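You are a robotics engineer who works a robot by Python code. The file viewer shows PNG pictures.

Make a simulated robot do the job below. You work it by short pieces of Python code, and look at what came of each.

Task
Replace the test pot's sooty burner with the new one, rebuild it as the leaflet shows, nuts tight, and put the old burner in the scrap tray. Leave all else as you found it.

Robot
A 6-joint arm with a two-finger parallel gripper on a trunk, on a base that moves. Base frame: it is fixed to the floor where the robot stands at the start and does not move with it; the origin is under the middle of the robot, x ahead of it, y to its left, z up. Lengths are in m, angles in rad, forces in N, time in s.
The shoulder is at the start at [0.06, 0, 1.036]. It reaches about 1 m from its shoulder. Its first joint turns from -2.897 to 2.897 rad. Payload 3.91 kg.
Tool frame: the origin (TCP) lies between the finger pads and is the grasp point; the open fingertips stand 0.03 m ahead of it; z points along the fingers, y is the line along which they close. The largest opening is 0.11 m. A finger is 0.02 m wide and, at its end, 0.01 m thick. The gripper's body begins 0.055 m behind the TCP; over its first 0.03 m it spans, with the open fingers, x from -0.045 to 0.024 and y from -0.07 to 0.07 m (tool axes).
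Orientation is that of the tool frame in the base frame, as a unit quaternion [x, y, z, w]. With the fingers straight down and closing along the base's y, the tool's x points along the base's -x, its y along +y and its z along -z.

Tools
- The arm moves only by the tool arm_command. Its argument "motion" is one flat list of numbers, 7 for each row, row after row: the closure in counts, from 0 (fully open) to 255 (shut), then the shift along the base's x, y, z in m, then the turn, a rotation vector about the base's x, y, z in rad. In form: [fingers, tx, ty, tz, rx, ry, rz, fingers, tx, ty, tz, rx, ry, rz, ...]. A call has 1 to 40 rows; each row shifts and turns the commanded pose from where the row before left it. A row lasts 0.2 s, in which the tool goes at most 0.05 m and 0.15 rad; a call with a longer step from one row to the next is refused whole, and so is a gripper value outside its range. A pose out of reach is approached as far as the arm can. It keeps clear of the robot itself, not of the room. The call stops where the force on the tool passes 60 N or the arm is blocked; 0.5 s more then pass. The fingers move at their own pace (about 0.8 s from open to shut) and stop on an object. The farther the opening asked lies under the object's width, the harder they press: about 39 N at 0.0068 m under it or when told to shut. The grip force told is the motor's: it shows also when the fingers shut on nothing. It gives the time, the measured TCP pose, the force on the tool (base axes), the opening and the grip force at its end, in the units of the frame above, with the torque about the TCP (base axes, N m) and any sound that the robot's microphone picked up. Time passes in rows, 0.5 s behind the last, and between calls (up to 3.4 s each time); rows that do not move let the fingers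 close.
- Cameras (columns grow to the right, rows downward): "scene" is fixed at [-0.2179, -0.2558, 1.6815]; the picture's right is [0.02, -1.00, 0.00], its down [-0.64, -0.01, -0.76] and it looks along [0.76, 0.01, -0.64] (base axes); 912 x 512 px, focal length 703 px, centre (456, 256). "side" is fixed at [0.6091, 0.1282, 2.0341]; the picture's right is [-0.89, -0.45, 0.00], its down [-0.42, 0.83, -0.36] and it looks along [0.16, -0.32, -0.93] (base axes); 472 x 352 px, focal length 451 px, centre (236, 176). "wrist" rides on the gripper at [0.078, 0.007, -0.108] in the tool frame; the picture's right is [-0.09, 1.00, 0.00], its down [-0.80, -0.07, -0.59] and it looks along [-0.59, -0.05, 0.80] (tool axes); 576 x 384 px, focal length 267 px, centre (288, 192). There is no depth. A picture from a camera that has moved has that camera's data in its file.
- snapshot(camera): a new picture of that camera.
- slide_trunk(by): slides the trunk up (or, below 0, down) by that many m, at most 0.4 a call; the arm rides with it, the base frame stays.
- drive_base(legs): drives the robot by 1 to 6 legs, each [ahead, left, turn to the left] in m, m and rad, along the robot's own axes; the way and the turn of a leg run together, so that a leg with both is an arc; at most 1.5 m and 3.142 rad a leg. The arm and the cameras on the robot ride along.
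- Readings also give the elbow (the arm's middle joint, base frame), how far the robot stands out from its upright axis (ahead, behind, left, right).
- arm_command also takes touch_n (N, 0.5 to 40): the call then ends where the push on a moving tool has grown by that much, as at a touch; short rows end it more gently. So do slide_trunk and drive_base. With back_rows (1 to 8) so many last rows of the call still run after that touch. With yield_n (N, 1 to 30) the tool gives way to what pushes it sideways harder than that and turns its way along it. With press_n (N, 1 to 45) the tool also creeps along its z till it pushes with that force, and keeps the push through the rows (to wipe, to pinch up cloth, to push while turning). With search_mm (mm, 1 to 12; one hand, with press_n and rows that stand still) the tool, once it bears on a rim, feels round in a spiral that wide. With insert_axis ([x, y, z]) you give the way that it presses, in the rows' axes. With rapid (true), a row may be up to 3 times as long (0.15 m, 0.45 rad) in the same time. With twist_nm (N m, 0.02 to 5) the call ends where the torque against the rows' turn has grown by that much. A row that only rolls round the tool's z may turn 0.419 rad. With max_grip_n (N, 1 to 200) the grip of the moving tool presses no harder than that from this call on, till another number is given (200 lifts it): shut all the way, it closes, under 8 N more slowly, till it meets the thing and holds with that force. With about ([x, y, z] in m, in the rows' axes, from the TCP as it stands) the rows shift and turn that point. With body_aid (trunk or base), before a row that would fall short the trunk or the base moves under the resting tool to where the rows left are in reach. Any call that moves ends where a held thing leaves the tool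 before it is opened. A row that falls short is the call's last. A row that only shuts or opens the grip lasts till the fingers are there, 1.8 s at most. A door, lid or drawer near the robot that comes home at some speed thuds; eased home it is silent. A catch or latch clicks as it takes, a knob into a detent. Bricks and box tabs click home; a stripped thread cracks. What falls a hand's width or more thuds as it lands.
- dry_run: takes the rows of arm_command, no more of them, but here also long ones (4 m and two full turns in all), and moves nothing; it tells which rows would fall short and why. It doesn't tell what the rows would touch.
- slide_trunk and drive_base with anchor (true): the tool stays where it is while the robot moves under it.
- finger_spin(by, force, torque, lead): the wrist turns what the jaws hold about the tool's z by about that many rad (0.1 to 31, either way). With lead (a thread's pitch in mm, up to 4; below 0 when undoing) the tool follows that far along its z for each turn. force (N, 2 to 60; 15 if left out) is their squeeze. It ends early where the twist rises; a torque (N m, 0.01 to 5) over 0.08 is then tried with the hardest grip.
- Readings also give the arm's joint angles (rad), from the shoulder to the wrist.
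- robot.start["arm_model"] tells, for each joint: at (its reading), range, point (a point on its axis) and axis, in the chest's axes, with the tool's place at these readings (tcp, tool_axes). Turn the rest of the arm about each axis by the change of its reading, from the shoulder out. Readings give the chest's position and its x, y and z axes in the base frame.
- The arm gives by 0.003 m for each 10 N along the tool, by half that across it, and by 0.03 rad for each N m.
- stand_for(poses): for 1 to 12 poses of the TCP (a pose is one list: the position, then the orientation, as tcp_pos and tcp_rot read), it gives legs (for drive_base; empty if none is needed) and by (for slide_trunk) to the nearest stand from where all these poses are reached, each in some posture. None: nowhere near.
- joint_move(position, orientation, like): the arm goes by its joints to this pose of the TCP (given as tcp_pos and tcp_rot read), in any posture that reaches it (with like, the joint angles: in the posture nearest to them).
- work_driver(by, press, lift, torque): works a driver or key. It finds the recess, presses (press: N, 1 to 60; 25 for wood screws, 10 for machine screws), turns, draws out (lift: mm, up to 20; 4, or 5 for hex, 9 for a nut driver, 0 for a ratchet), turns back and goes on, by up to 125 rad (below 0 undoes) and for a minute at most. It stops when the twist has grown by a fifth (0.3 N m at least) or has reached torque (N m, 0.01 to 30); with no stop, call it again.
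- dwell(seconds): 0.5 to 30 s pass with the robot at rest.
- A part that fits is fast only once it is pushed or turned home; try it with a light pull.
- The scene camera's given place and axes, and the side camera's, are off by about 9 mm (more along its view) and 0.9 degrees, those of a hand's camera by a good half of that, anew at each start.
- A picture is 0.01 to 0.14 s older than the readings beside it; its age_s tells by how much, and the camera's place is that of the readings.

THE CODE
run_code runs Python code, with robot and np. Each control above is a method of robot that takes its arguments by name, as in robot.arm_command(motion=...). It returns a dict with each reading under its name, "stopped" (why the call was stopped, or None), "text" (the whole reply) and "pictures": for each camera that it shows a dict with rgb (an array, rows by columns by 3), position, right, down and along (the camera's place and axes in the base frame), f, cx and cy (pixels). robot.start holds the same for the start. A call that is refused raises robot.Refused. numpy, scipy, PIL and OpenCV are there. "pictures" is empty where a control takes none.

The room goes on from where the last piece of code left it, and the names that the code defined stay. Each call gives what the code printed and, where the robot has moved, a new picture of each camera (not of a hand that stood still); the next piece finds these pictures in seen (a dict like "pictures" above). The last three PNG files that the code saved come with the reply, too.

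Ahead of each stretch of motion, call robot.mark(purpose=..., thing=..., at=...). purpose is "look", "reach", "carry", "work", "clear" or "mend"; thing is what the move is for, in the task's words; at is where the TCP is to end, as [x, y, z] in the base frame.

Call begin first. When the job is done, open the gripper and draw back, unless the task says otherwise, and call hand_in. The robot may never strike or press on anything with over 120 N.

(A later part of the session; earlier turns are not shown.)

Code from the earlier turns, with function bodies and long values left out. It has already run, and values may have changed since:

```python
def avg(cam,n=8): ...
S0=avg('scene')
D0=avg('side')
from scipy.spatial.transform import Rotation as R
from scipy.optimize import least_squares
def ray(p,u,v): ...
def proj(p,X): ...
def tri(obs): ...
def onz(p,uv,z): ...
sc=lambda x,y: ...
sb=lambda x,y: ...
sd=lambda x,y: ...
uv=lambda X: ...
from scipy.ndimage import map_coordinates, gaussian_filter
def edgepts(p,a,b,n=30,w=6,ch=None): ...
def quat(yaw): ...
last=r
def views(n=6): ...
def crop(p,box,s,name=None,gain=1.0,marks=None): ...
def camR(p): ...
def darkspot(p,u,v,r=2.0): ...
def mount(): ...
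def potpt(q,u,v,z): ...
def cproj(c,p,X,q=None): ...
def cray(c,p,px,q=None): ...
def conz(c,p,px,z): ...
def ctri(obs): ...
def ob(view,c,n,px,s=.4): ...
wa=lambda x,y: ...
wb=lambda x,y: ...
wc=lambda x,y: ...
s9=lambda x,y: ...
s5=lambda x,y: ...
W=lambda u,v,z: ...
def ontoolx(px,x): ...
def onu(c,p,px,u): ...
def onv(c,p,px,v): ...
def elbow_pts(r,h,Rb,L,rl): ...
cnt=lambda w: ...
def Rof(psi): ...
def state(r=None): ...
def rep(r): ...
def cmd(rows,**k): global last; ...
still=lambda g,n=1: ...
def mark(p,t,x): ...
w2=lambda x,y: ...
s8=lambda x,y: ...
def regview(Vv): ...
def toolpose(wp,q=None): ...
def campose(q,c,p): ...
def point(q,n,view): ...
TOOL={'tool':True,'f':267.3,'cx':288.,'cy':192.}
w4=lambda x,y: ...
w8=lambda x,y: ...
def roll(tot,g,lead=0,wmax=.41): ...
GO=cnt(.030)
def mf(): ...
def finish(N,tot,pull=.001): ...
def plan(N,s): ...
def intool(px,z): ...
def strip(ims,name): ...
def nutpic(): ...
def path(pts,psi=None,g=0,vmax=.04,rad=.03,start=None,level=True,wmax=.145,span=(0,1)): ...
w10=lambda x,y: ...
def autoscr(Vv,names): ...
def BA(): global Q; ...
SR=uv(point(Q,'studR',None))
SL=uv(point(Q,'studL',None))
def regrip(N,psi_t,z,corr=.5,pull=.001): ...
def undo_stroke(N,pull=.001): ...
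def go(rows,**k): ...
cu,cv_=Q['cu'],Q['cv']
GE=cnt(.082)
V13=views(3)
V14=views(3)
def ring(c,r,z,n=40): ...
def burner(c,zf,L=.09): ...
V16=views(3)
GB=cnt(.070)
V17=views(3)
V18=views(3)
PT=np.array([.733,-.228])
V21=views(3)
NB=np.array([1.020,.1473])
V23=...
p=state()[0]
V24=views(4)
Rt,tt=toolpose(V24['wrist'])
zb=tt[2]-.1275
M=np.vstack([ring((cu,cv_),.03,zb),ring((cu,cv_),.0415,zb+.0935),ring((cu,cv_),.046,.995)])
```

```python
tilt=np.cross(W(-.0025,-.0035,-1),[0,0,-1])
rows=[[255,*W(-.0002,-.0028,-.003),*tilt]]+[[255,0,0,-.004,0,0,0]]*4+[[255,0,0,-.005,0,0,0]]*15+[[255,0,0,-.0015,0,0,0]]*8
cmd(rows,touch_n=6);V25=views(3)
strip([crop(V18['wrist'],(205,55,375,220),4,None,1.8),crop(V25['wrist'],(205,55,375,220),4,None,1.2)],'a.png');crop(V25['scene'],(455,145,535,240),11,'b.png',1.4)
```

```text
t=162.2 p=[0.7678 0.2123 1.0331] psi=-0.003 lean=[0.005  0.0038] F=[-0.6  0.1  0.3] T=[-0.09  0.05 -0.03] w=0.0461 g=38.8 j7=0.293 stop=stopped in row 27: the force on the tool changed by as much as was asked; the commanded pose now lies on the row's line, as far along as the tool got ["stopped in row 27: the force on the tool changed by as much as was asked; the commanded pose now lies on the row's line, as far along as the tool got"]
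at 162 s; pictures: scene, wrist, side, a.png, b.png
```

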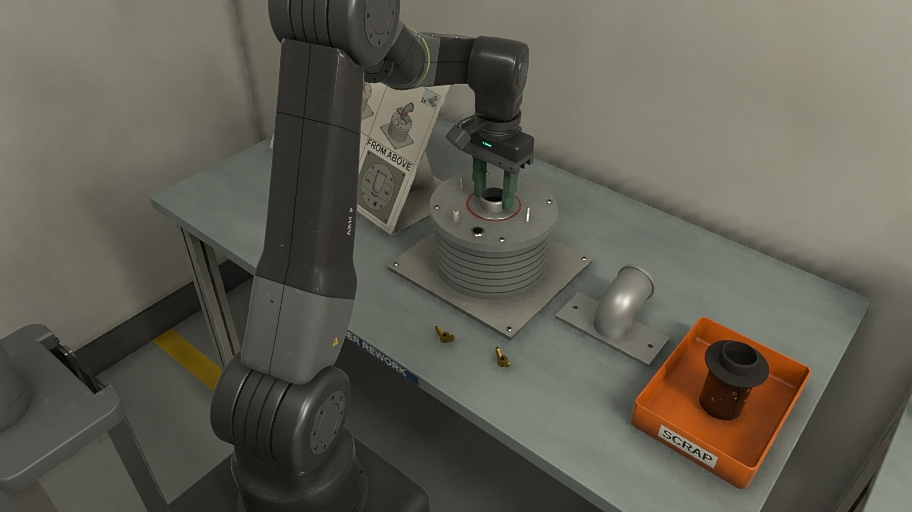

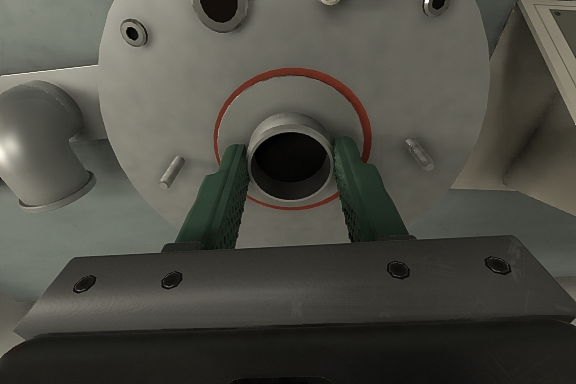

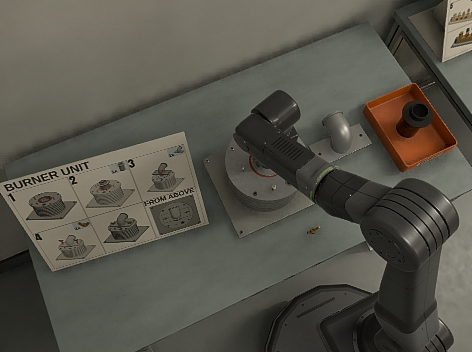

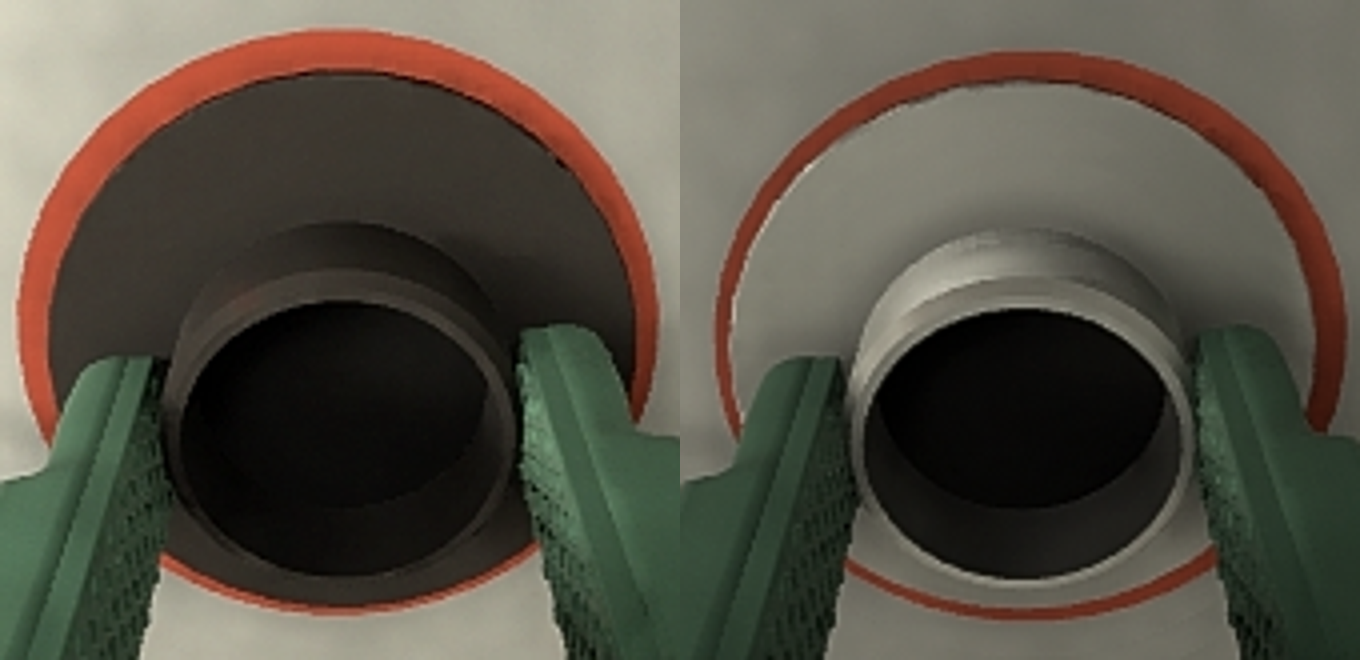

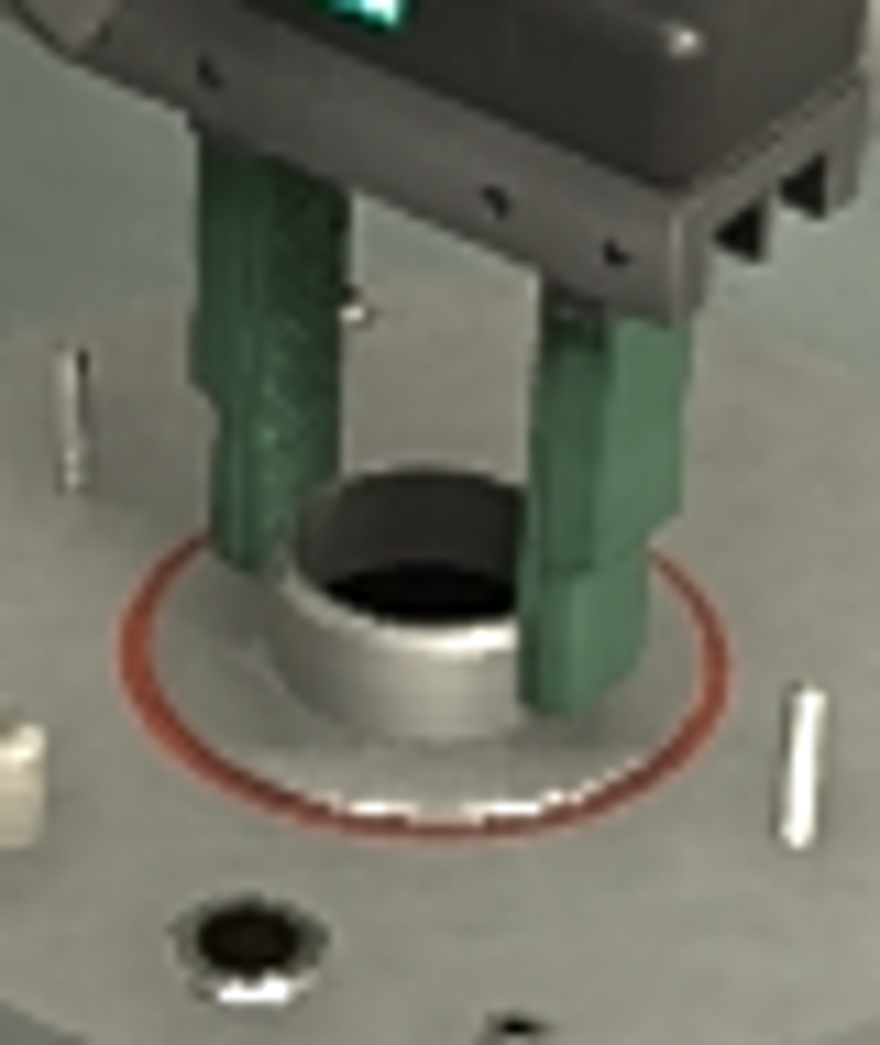

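```python
def redrings(Vv,zo=.9955,zi=.999):
    p=Vv['wrist'];im=p['rgb'].astype(float);red=(im[...,0]-im[...,1])/(im.sum(2)+20)
    O=[];I=[];c=np.array([290.5,140.])
    for t in np.linspace(0,2*np.pi,120,endpoint=False):
        d=np.array([np.cos(t),np.sin(t)]);rs=np.arange(55,95,.1)
        pr=map_coordinates(red,[c[1]+rs*d[1]-.5,c[0]+rs*d[0]-.5],order=1)
        if pr.max()<.2 or pr.min()<-.03: continue
        k=np.where(pr>pr.max()/2)[0];O.append(uv(conz('wrist',p,c+rs[k[-1]]*d,zo))[:2]);I.append(uv(conz('wrist',p,c+rs[k[0]]*d,zi if d[1]>0 else zi-.002))[:2])
    def fit(P_):
        P_=np.array(P_);return least_squares(lambda x:np.linalg.norm(P_-x[:2],axis=1)-x[2],[cu,cv_,.04],loss='soft_l1',f_scale=.0002).x
    o,i=fit(O),fit(I);print(len(O),o,i,(i-o)[:2]);return (i-o)[:2]
redrings(V17);redrings(V18);off=redrings(V25)
```

```text
93 [0.7688 0.2116 0.0454] [0.7679 0.212  0.0406] [-0.001   0.0003]
81 [0.7677 0.2138 0.0451] [0.7671 0.2143 0.0402] [-0.0006  0.0006]
82 [0.7693 0.2131 0.0452] [0.7678 0.212  0.041 ] [-0.0015 -0.0011]
at 162 s; pictures: none, as the robot has not moved
```

```python
cmd([[255,*W(.0007,.0012,0),0,0,0]]+still(255))
mark('clear','new burner',[cu,cv_,1.085]);cmd(still(GE));V26=views(3);redrings(V26)
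p=state()[0];EP=np.array([.7751,-.031,.9025]);mark('reach','elbow',EP)
go(path([[p[0],p[1],1.085],[EP[0],EP[1],1.08],EP],0,GE,rad=.045))
V27=views(3)
crop(V16['wrist'],(100,20,480,260),3.5,'a.png',1.2);crop(V27['wrist'],(100,20,480,260),3.5,'b.png',1.2);crop(V27['scene'],(455,165,535,240),11,'c.png',1.4)
```

```text
t=162.9 p=[0.7676 0.2123 1.0345] psi=-0.003 lean=[0.005  0.0038] F=[-1.1  0.6 -2.4] T=[ 0.01 -0.    0.  ] w=0.0461 g=38.7 j7=0.295 stop=None []
t=163.9 p=[0.7691 0.2123 1.0338] psi=-0.003 lean=[0.005  0.0038] F=[-0.9 -0.  -0.2] T=[0.01 0.01 0.  ] w=0.0819 g=0.1 j7=0.295 stop=None ['mean force: [0.04, 0.02, -0.74]']
99 [0.7694 0.2122 0.0453] [0.7688 0.2122 0.0411] [-0.0006 -0.0001]
t=167.8 p=[ 0.7723 -0.0309  0.9035] psi=-0.001 lean=[-0.0019 -0.0007] F=[-0.3  1.2  0. ] T=[ 0.01 -0.01 -0.04] w=0.0819 g=0.0 j7=-0.173 stop=None []
at 168 s; pictures: scene, wrist, side, a.png, b.png, c.png
```

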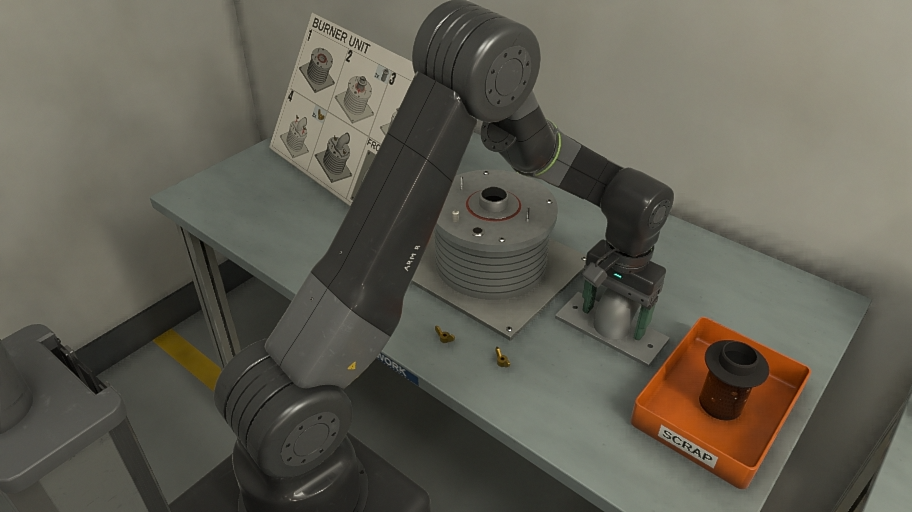

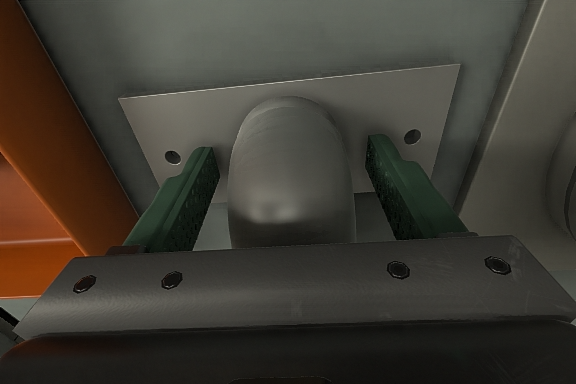

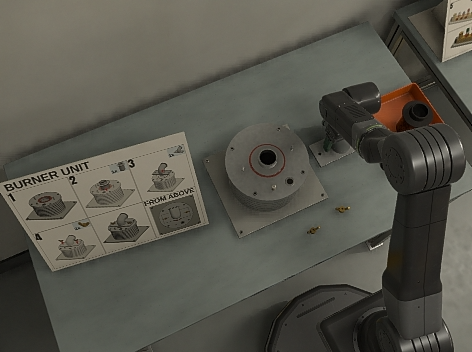

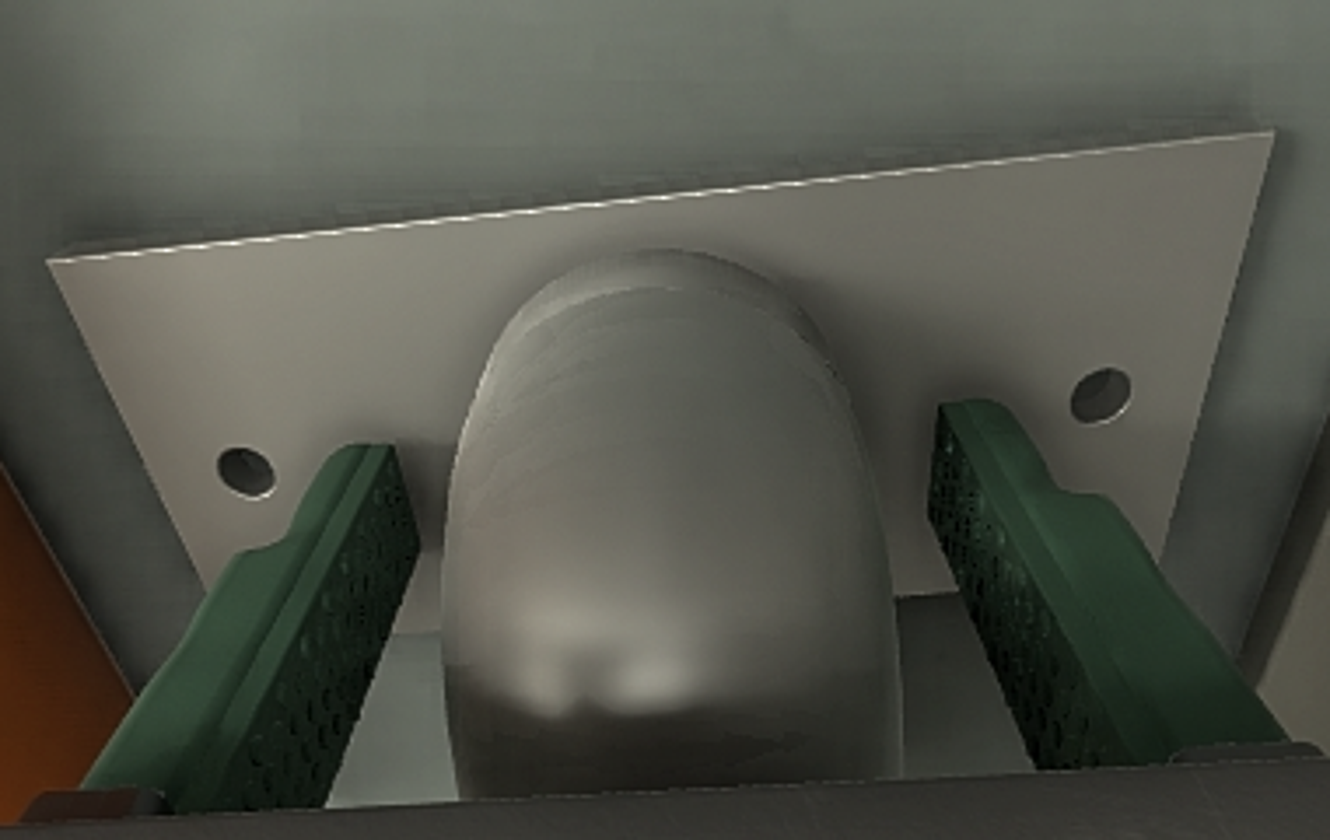

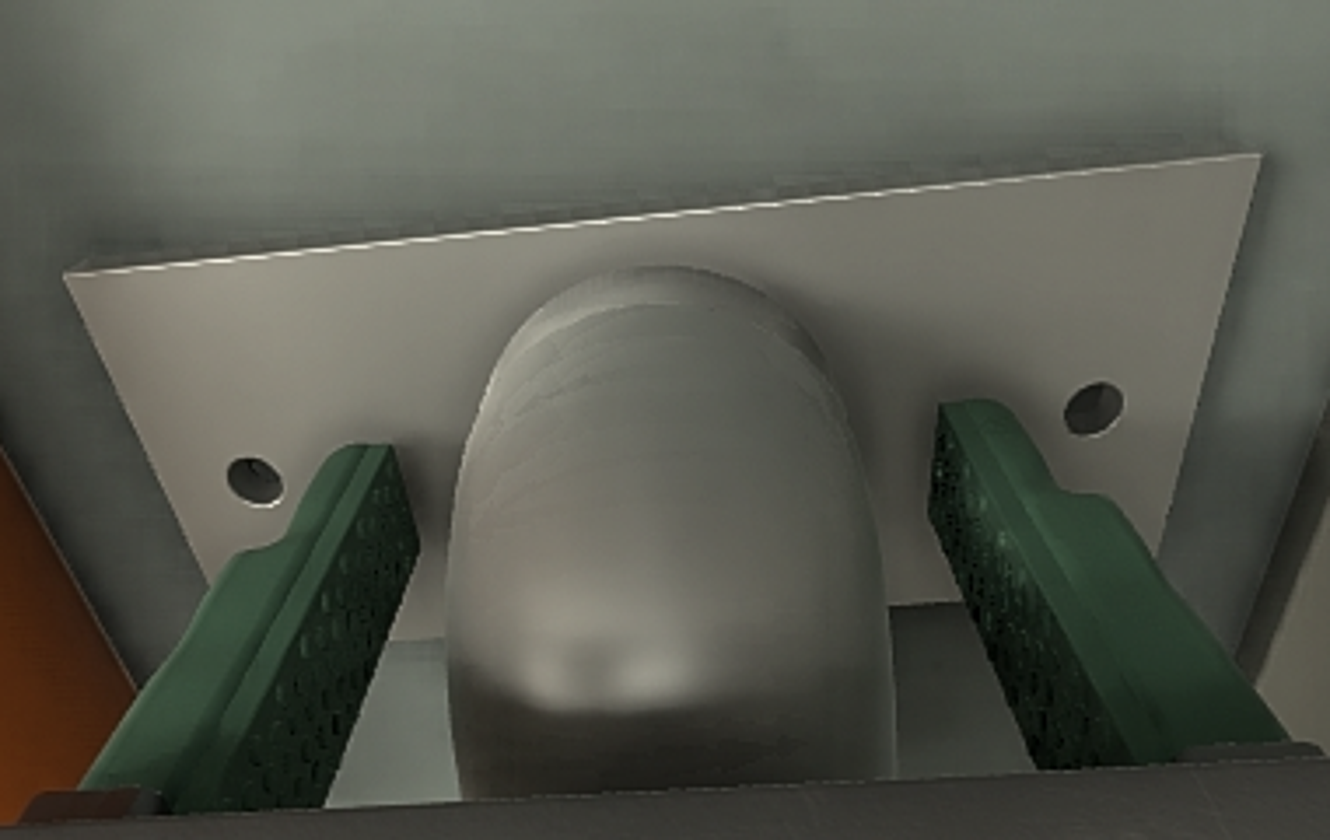

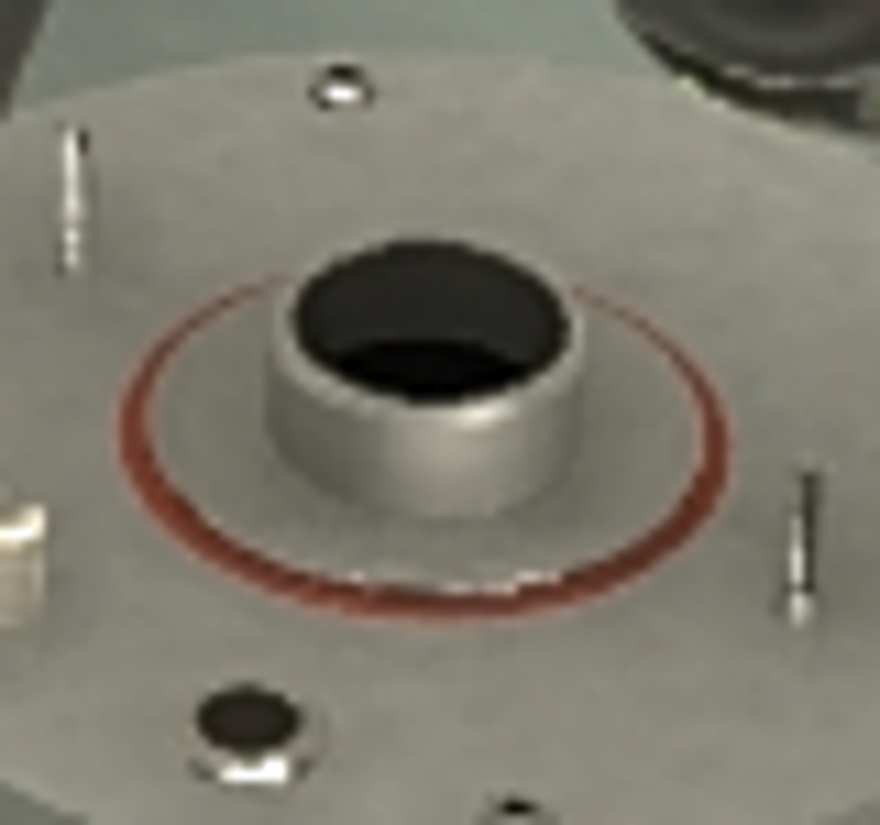

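```python
cmd([[cnt(.072),*W(.0028,0,-.0015),0,0,0]]+still(255,3));V28=views(3)
p=state()[0];ET=np.array([.7752,.2125,1.0392]);mark('carry','elbow: onto the studs',ET)
go(path([[p[0],p[1],1.088],[ET[0],.19,1.092],[ET[0],ET[1],1.069]],None,255,rad=.045,vmax=.035,start=[.7751,-.031,.9022],level=False))
V29=views(4)
crop(V14['wrist'],(100,0,480,240),3.5,'a.png',1.2);crop(V29['wrist'],(100,0,480,240),3.5,'b.png',1.2);crop(V29['scene'],(420,130,570,260),7,'c.png',1.4)
```

```text
t=169.2 p=[ 0.7767 -0.0314  0.9011] psi=-0.003 lean=[-0.0063 -0.0001] F=[-0.3  1.2 -0.1] T=[ 0.04 -0.06 -0.01] w=0.0576 g=39.0 j7=-0.171 stop=None ['mean force: [-0.2, 0.17, 0.42]']
t=173.1 p=[0.7765 0.2129 1.0667] psi=-0.001 lean=[-0.0044  0.0006] F=[-0.3 -0.3 -1.7] T=[0.02 0.05 0.  ] w=0.0576 g=39.0 j7=0.29 stop=None []
at 173 s; pictures: scene, wrist, side, a.png, b.png, c.png
```

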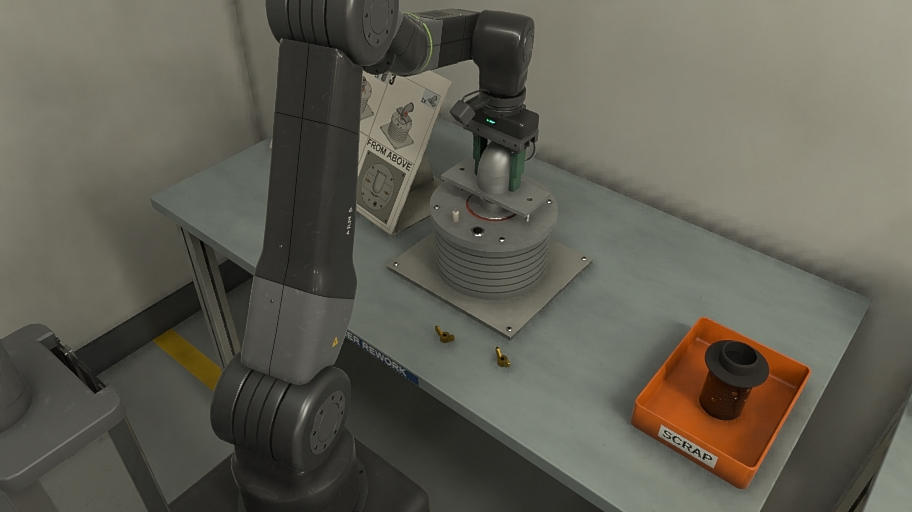

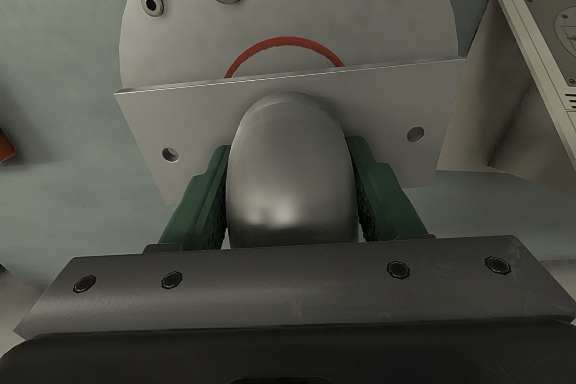

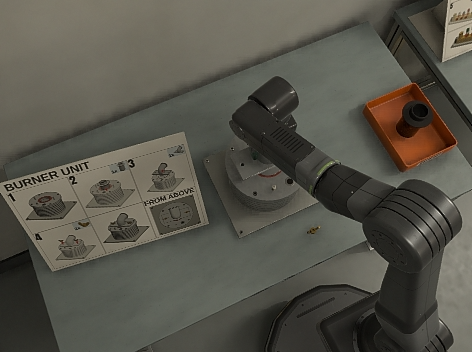

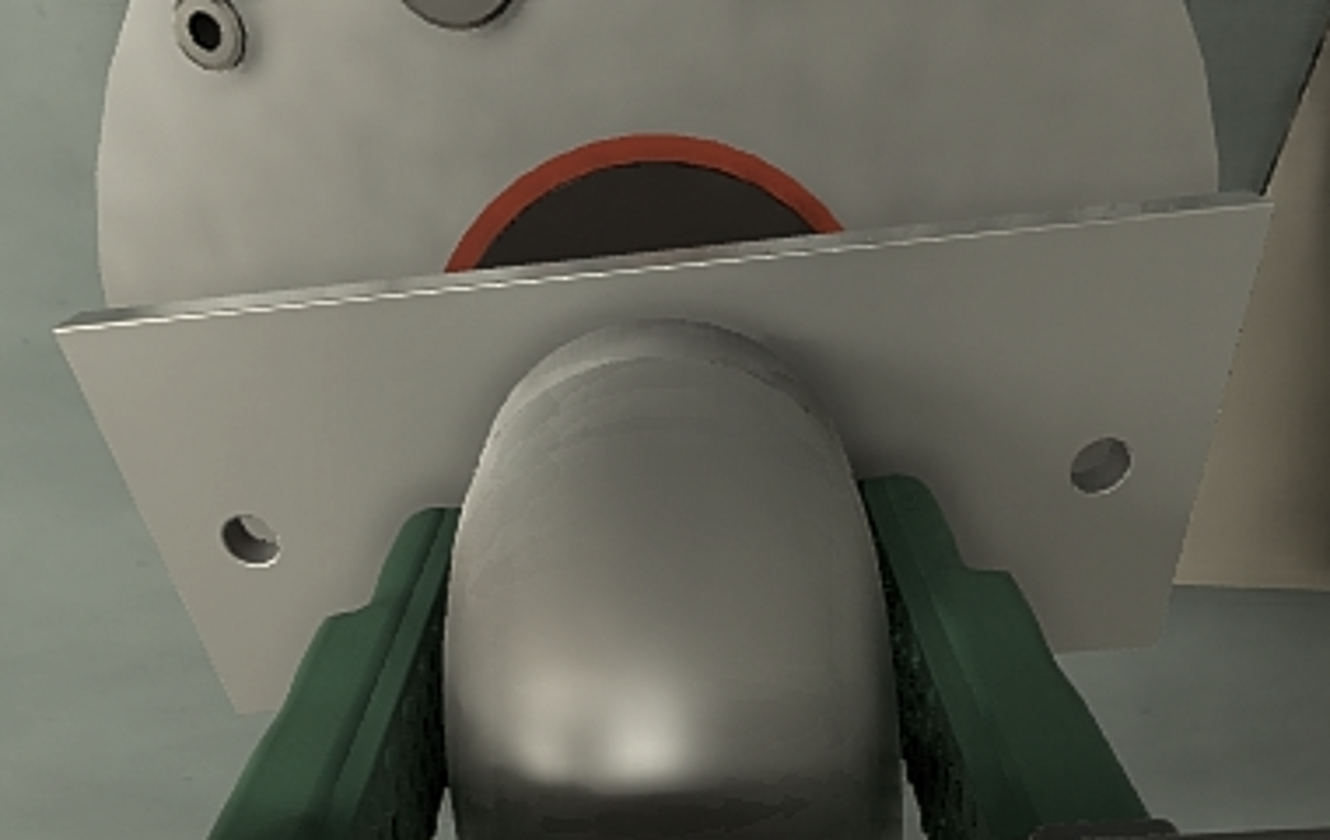

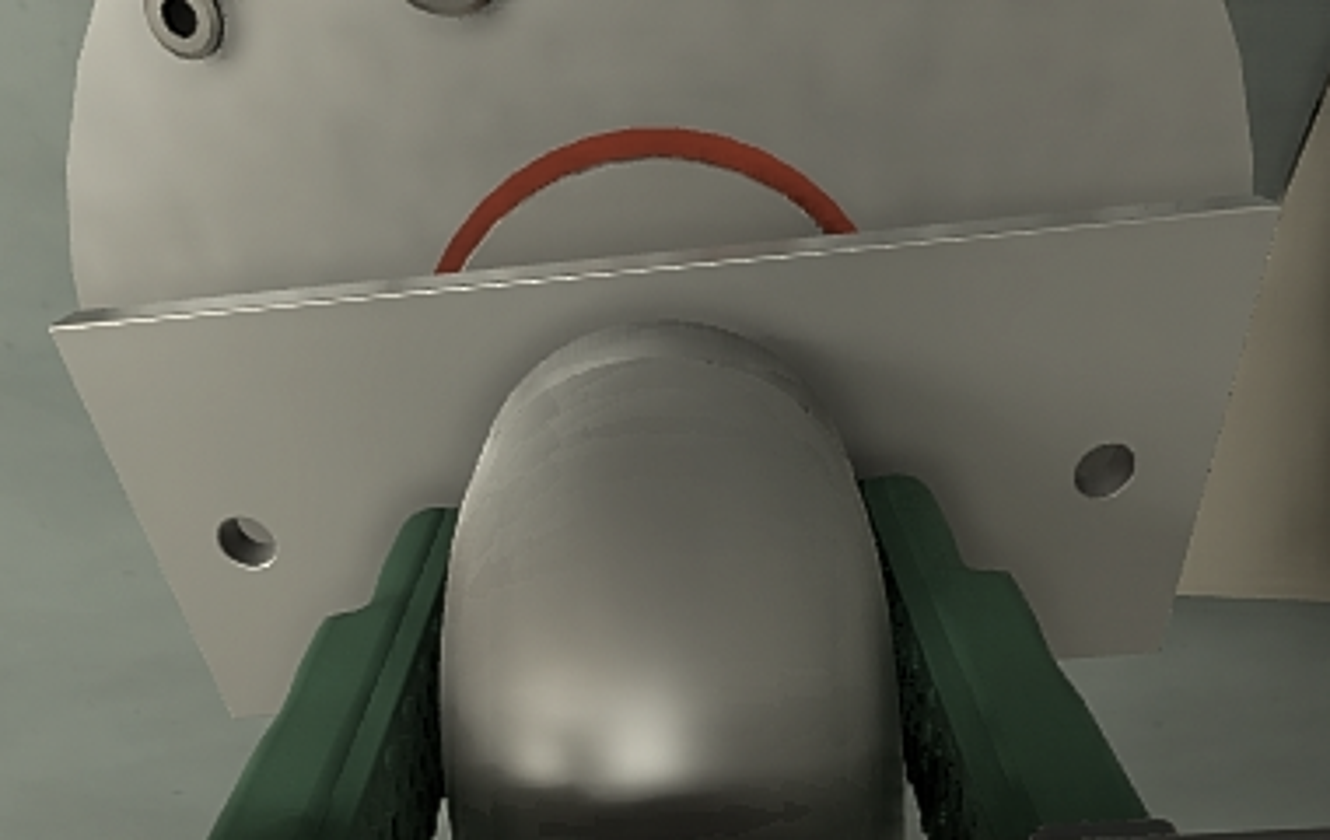

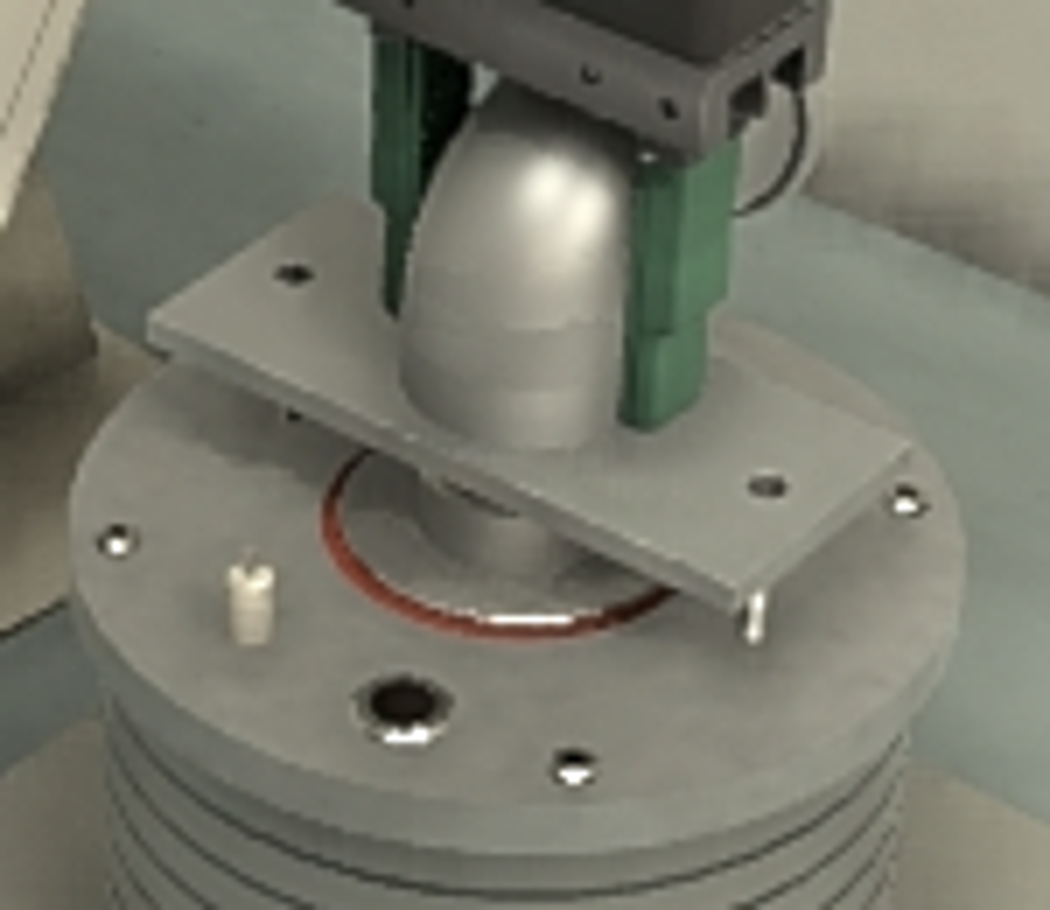

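```python
def rayT(px): return cray('wrist',TOOL,px)
def potfit(Vv,scr=('scrFR',),extra=()):
    p=Vv['wrist'];Rt0,t0=toolpose(p);im=p['rgb'].astype(float);red=(im[...,0]-im[...,1])/(im.sum(2)+20)
    G=[];c=cproj('wrist',p,W(cu,cv_,.9955))
    for X in ring((cu,cv_),.0453,.9955,120):
        e=cproj('wrist',p,X);d=(e-c)/np.linalg.norm(e-c);rs=np.arange(-8,8,.1)
        pr=map_coordinates(red,[e[1]+rs*d[1]-.5,e[0]+rs*d[0]-.5],order=1)
        if pr.max()<.2 or pr.min()<-.03 or pr[-1]>.1: continue
        k=np.where(pr>pr.max()/2)[0];G.append(rayT(e+rs[k[-1]]*d))
    S=[]
    for n in scr:
        X=point(Q,n,None);y=cproj('wrist',p,X)
        for i in range(3): y=darkspot(p,*y,5)
        S.append((X,rayT(y)))
    S+=[(X,rayT(y)) for X,y in extra]
    def pose(x): return R.from_rotvec(x[3:]*.003)*Rt0,t0+x[:3]*.001
    def hit(Rt,t,r,z): o=t+Rt.apply(r[0]);d=Rt.apply(r[1]);return o+d*(z-o[2])/d[2]
    def res(x):
        Rt,t=pose(x)
        return np.concatenate([x,[(np.linalg.norm(hit(Rt,t,g,.9955)-W(cu,cv_,.9955))-.0453)/.0005 for g in G]]+[(hit(Rt,t,r,X[2])-X)[:2]/.0003 for X,r in S])
    s=least_squares(res,np.zeros(6),loss='soft_l1');Rt,t=pose(s.x);print('fit',len(G),uv(t),uv(Rt.apply([0,0,1]))[:2],round(s.cost,2));return Rt,t
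def holes(a_,b_):
    z=least_squares(lambda z:np.linalg.norm(intool(a_,z[0])-intool(b_,z[0]))-2*Q['sv'],[.034]).x[0];return intool(a_,z),intool(b_,z)
w35=lambda x,y:(100+x/3.5,y/3.5)
for Vv,h,scr in((V13,(w35(251,540.5),w35(1101,465)),('scrFR',)),(V14,(w35(251,540.5),w35(1101,465)),('scrFR',)),(V29,(w35(247,542.5),w35(1104.5,470.5)),('scrFR',))):
    Rt,t=potfit(Vv,scr);H=holes(*h);print(H);print('  ',uv(t+Rt.apply(H[0]))-SR,uv(t+Rt.apply(H[1]))-SL)
s7=lambda x,y:(420+x/7,130+y/7)
for z in(1.033,1.034): print([uv(conz('scene',S0,px,z))-S_ for px,S_ in((s7(768,486),SR),(s7(294,273),SL))])
print([uv(conz('scene',S0,px,1.0415))-S_ for px,S_ in((s7(763,460),SR),(s7(287,248),SL))])
```

```text
fit 25 [0.7753 0.2129 1.0389] [ 0.0002 -0.0006] 1.16
(array([ 0.0044, -0.0679,  0.0343]), array([0.0067, 0.0676, 0.0343]))
   [ 0.0016  0.0004 -0.0163] [ 0.      0.0004 -0.0164]
fit 34 [0.7749 0.2139 1.0763] [-0.0015  0.0011] 1.13
(array([ 0.0044, -0.0679,  0.0343]), array([0.0067, 0.0676, 0.0343]))
   [0.0012 0.0014 0.0211] [-0.0005  0.0014  0.0212]
fit 35 [0.7771 0.2134 1.0665] [-0.0033 -0.    ] 0.47
(array([ 0.0048, -0.0678,  0.0328]), array([0.0065, 0.0677, 0.0328]))
   [0.0031 0.0009 0.0127] [0.0017 0.0009 0.0127]
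[array([0.0042, 0.0015, 0.0121]), array([0.0036, 0.003 , 0.0121])]
[array([0.003 , 0.0008, 0.0131]), array([0.0024, 0.002 , 0.0131])]
[array([0.0015, 0.0018, 0.0206]), array([0.0007, 0.0029, 0.0206])]
at 173 s; pictures: none, as the robot has not moved
```

```python
rows=[[255,*W(-.002,-.0007,-.001),0,0,-.004]]+[[255,0,0,-.002,0,0,0]]*5+[[255,0,0,-.003,0,0,0]]*4+[[255,0,0,-.0015,0,0,0]]*8
cmd(rows,touch_n=8);V30=views(3)
crop(V30['wrist'],(100,20,480,260),3.5,'a.png',1.2);crop(V30['scene'],(420,130,570,260),7,'c.png',1.4)
```

```text
t=177.2 p=[0.7743 0.2127 1.0374] psi=-0.001 lean=[-0.0044  0.0006] F=[ 0.   0.  -3.4] T=[-0.02  0.02 -0.01] w=0.0576 g=39.0 j7=0.29 stop=stopped in row 18: the force on the tool changed by as much as was asked; the commanded pose now lies on the row's line, as far along as the tool got ["stopped in row 18: the force on the tool changed by as much as was asked; the commanded pose now lies on the row's line, as far along as the tool got"]
at 177 s; pictures: scene, wrist, side, a.png, c.png
```

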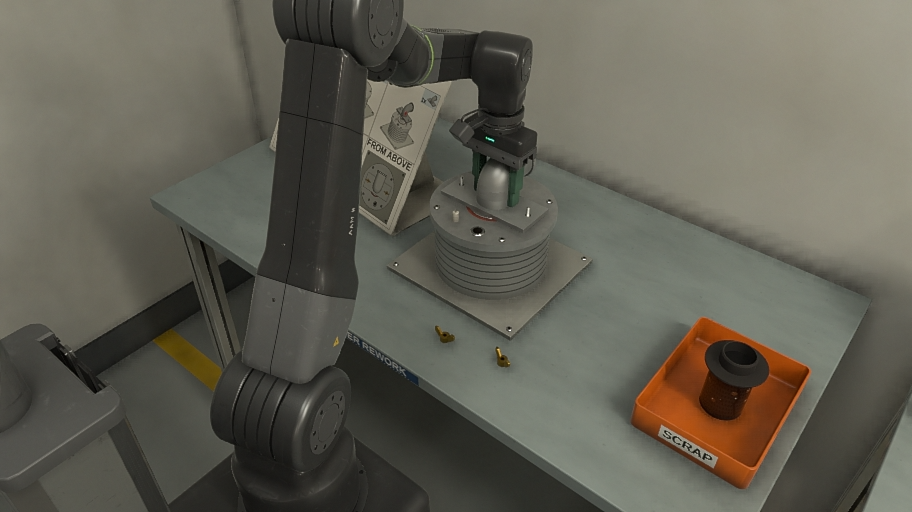

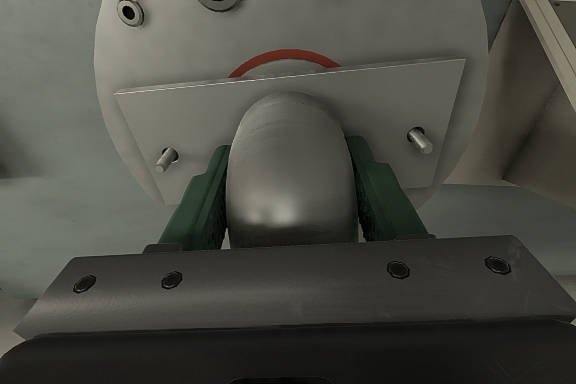

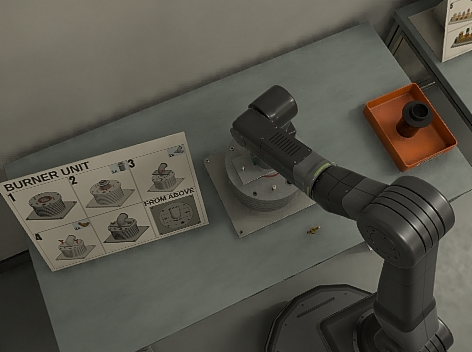

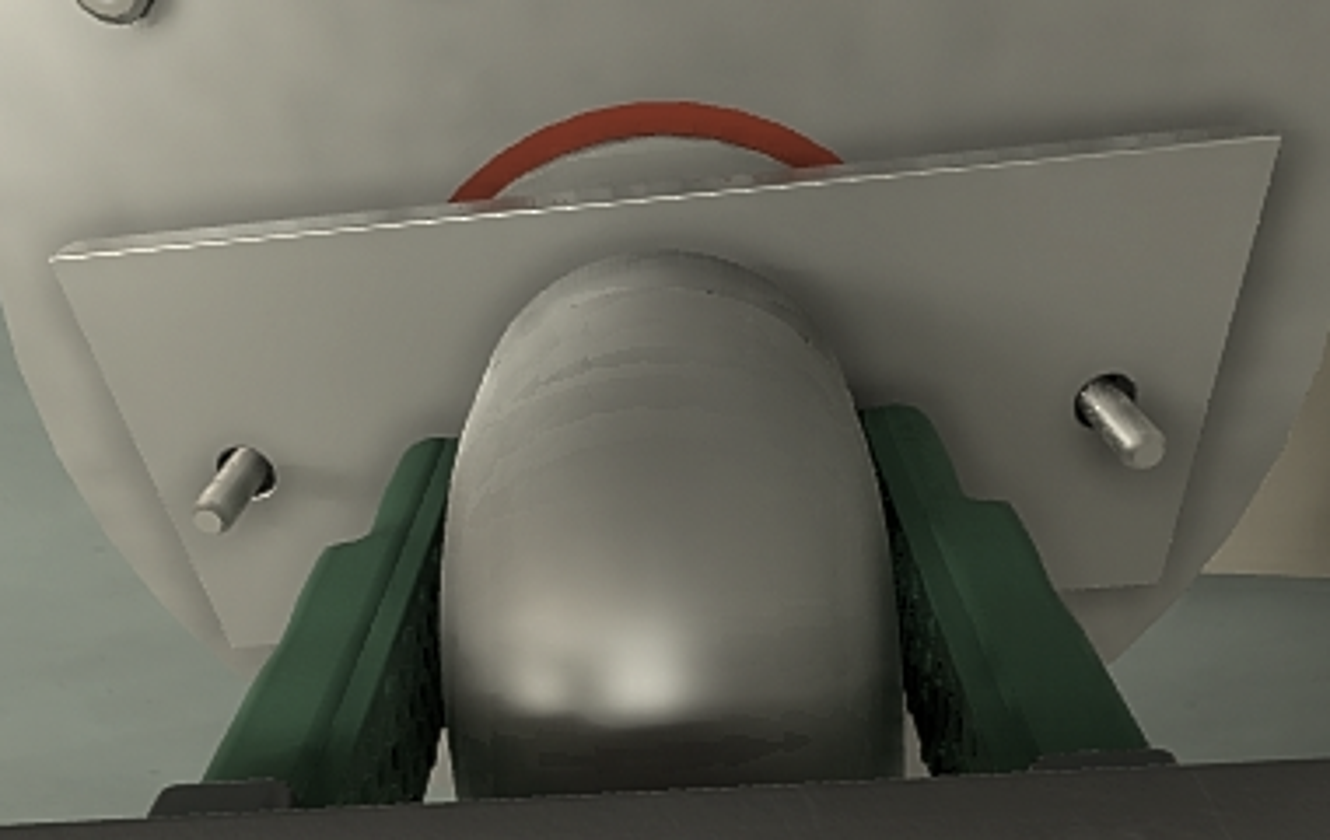

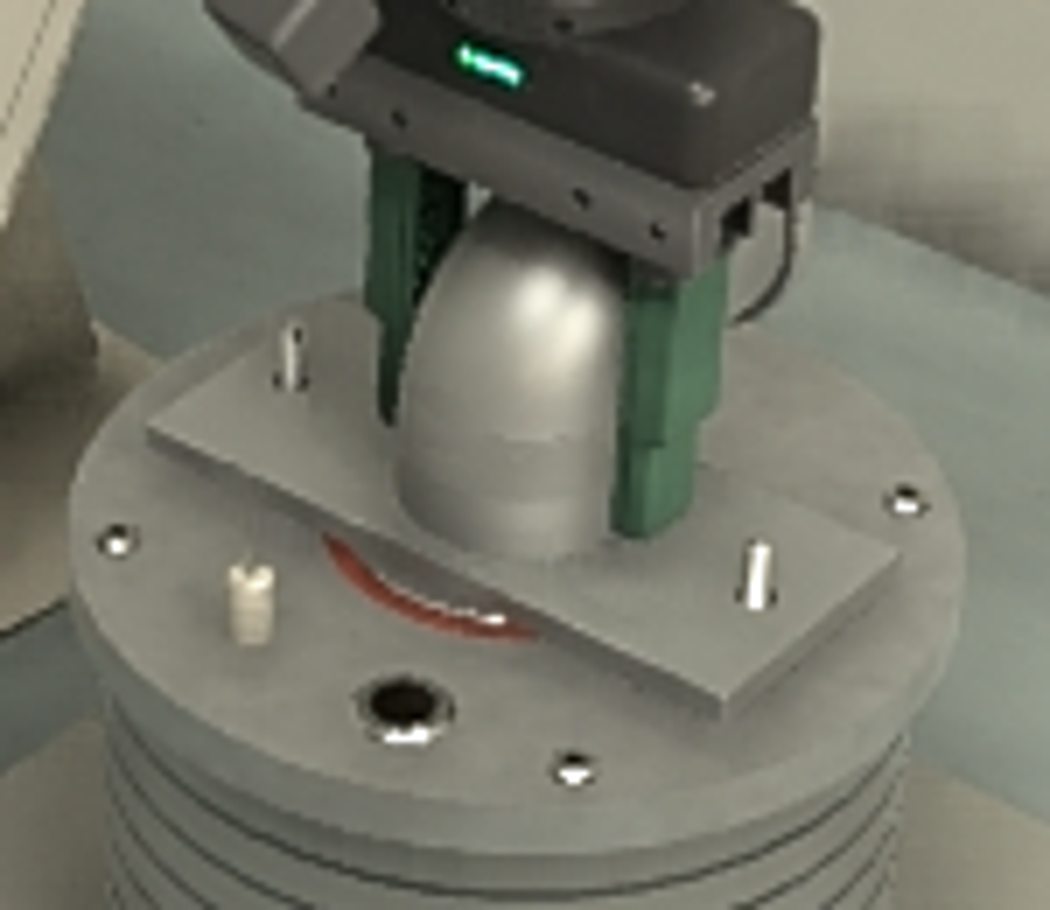

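```python
mark('clear','elbow',[.66,cv_,1.085])
cmd([[255,0,0,-.001,0,0,0]]+still(GE));V31=views(3);p=state()[0]
PLn=np.array([.5815,.160]);mark('reach','left wing nut',[*PLn,.8938])
go(path([[p[0],p[1],1.085],[.66,cv_,1.085],[*PLn,1.04],[*PLn,.925]],1.96,lambda f:GE if f<.4 else GO,rad=.05,span=(.28,1)))
V32=views(4)
crop(V32['wrist'],(240,90,340,190),9,'a.png',1.5);crop(V32['scene'],(420,130,570,260),7,'b.png',1.4)
```

```text
t=178.0 p=[0.775  0.213  1.0369] psi=-0.001 lean=[-0.0063 -0.0001] F=[-0.1  0.1  0.5] T=[0.   0.01 0.01] w=0.0818 g=0.2 j7=0.29 stop=None []
t=182.8 p=[0.5807 0.1599 0.925 ] psi=1.960 lean=[-0.0062  0.0078] F=[-0.1 -0.6 -0.1] T=[ 0.02  0.01 -0.02] w=0.0307 g=0.0 j7=-1.674 stop=None []
at 183 s; pictures: scene, wrist, side, a.png, b.png
```

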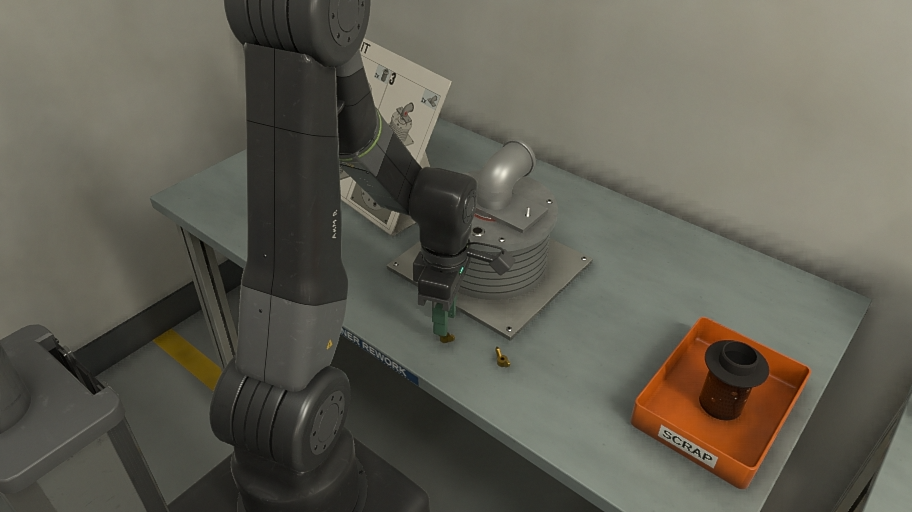

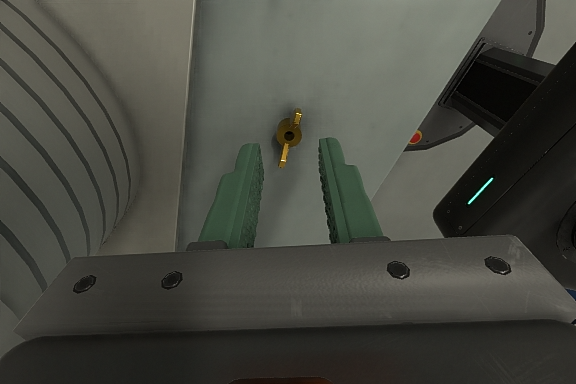

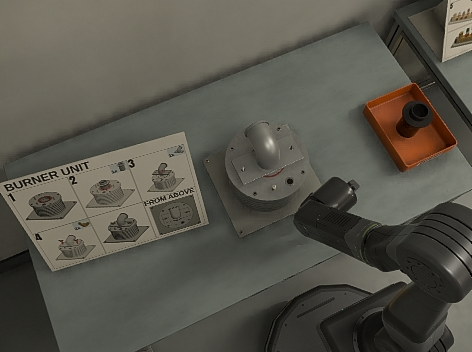

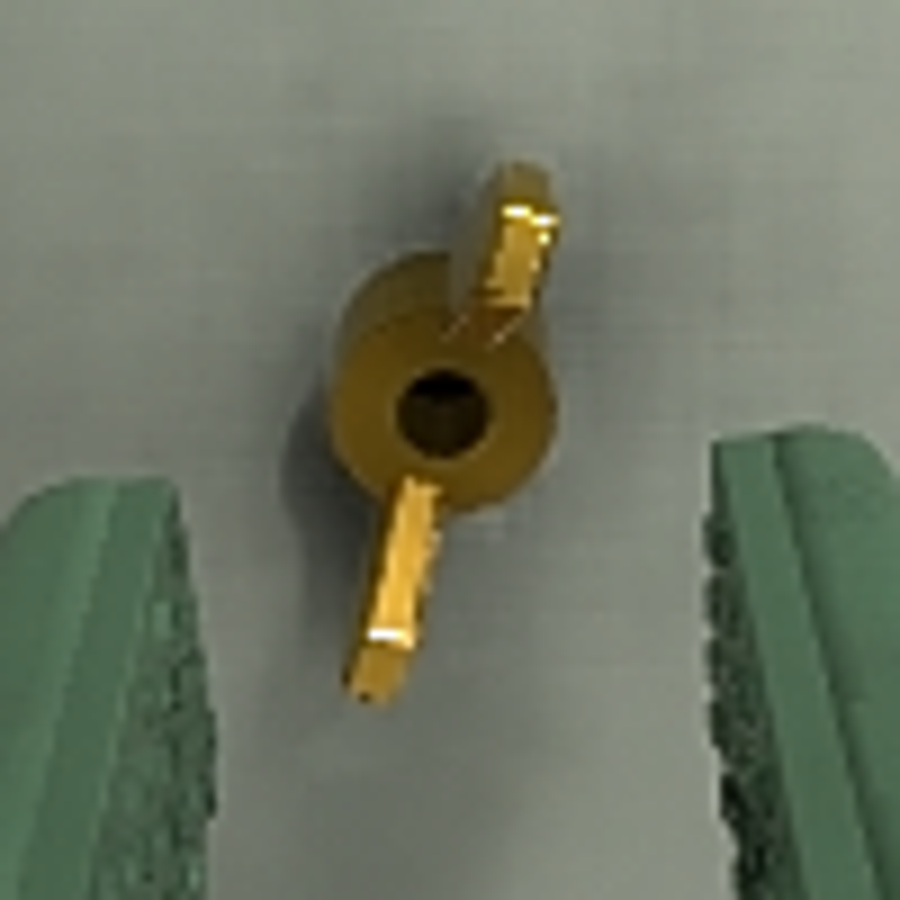

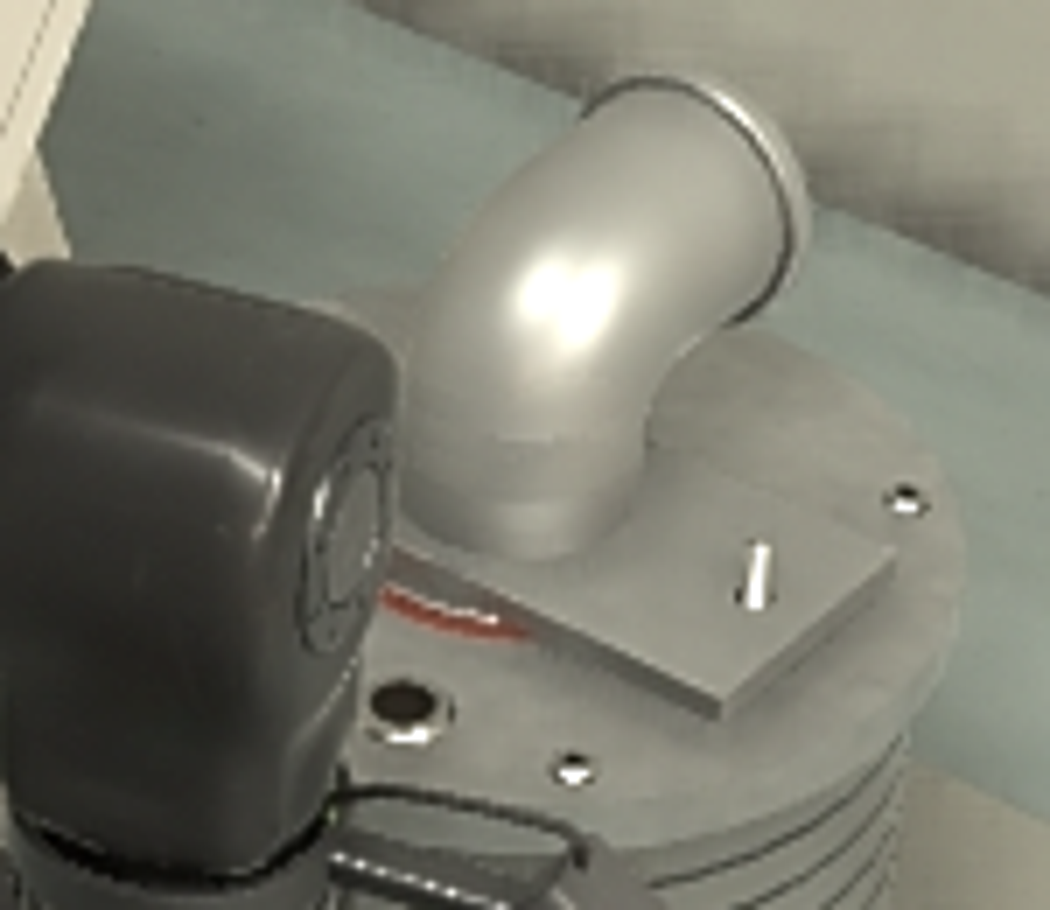

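```python
print([intool(w8(483,520),z) for z in(.021,.022,.023)])
def nutpos(Vv,px,ztop):
    Rt,t=toolpose(Vv['wrist']);x=intool(px,t[2]-ztop);return uv(t),uv(t+Rt.apply(x)),x
t_,n_,x_=nutpos(V32,(240+443/9,90+414/9),.8712);print(t_,n_,x_)
cmd(path([[n_[0],n_[1],.8936]],1.965,GO,vmax=.012,start=t_),touch_n=4)
im1=nutpic();im1.save('a.png')
```

```text
[array([-0.0001, -0.0001,  0.021 ]), array([-0.0007, -0.0001,  0.022 ]), array([-0.0013, -0.0002,  0.023 ])]
[0.5809 0.1602 0.9251] [0.5816 0.1597 0.8712] [ 0.0012 -0.0007  0.0539]
t=184.7 p=[0.5817 0.161  0.8932] psi=1.957 lean=[-0.0033  0.003 ] F=[-0.5  0.5 -0.1] T=[-0.01 -0.02  0.  ] w=0.0307 g=0.0 j7=-1.658 stop=None []
at 185 s; pictures: scene, wrist, side, a.png
```

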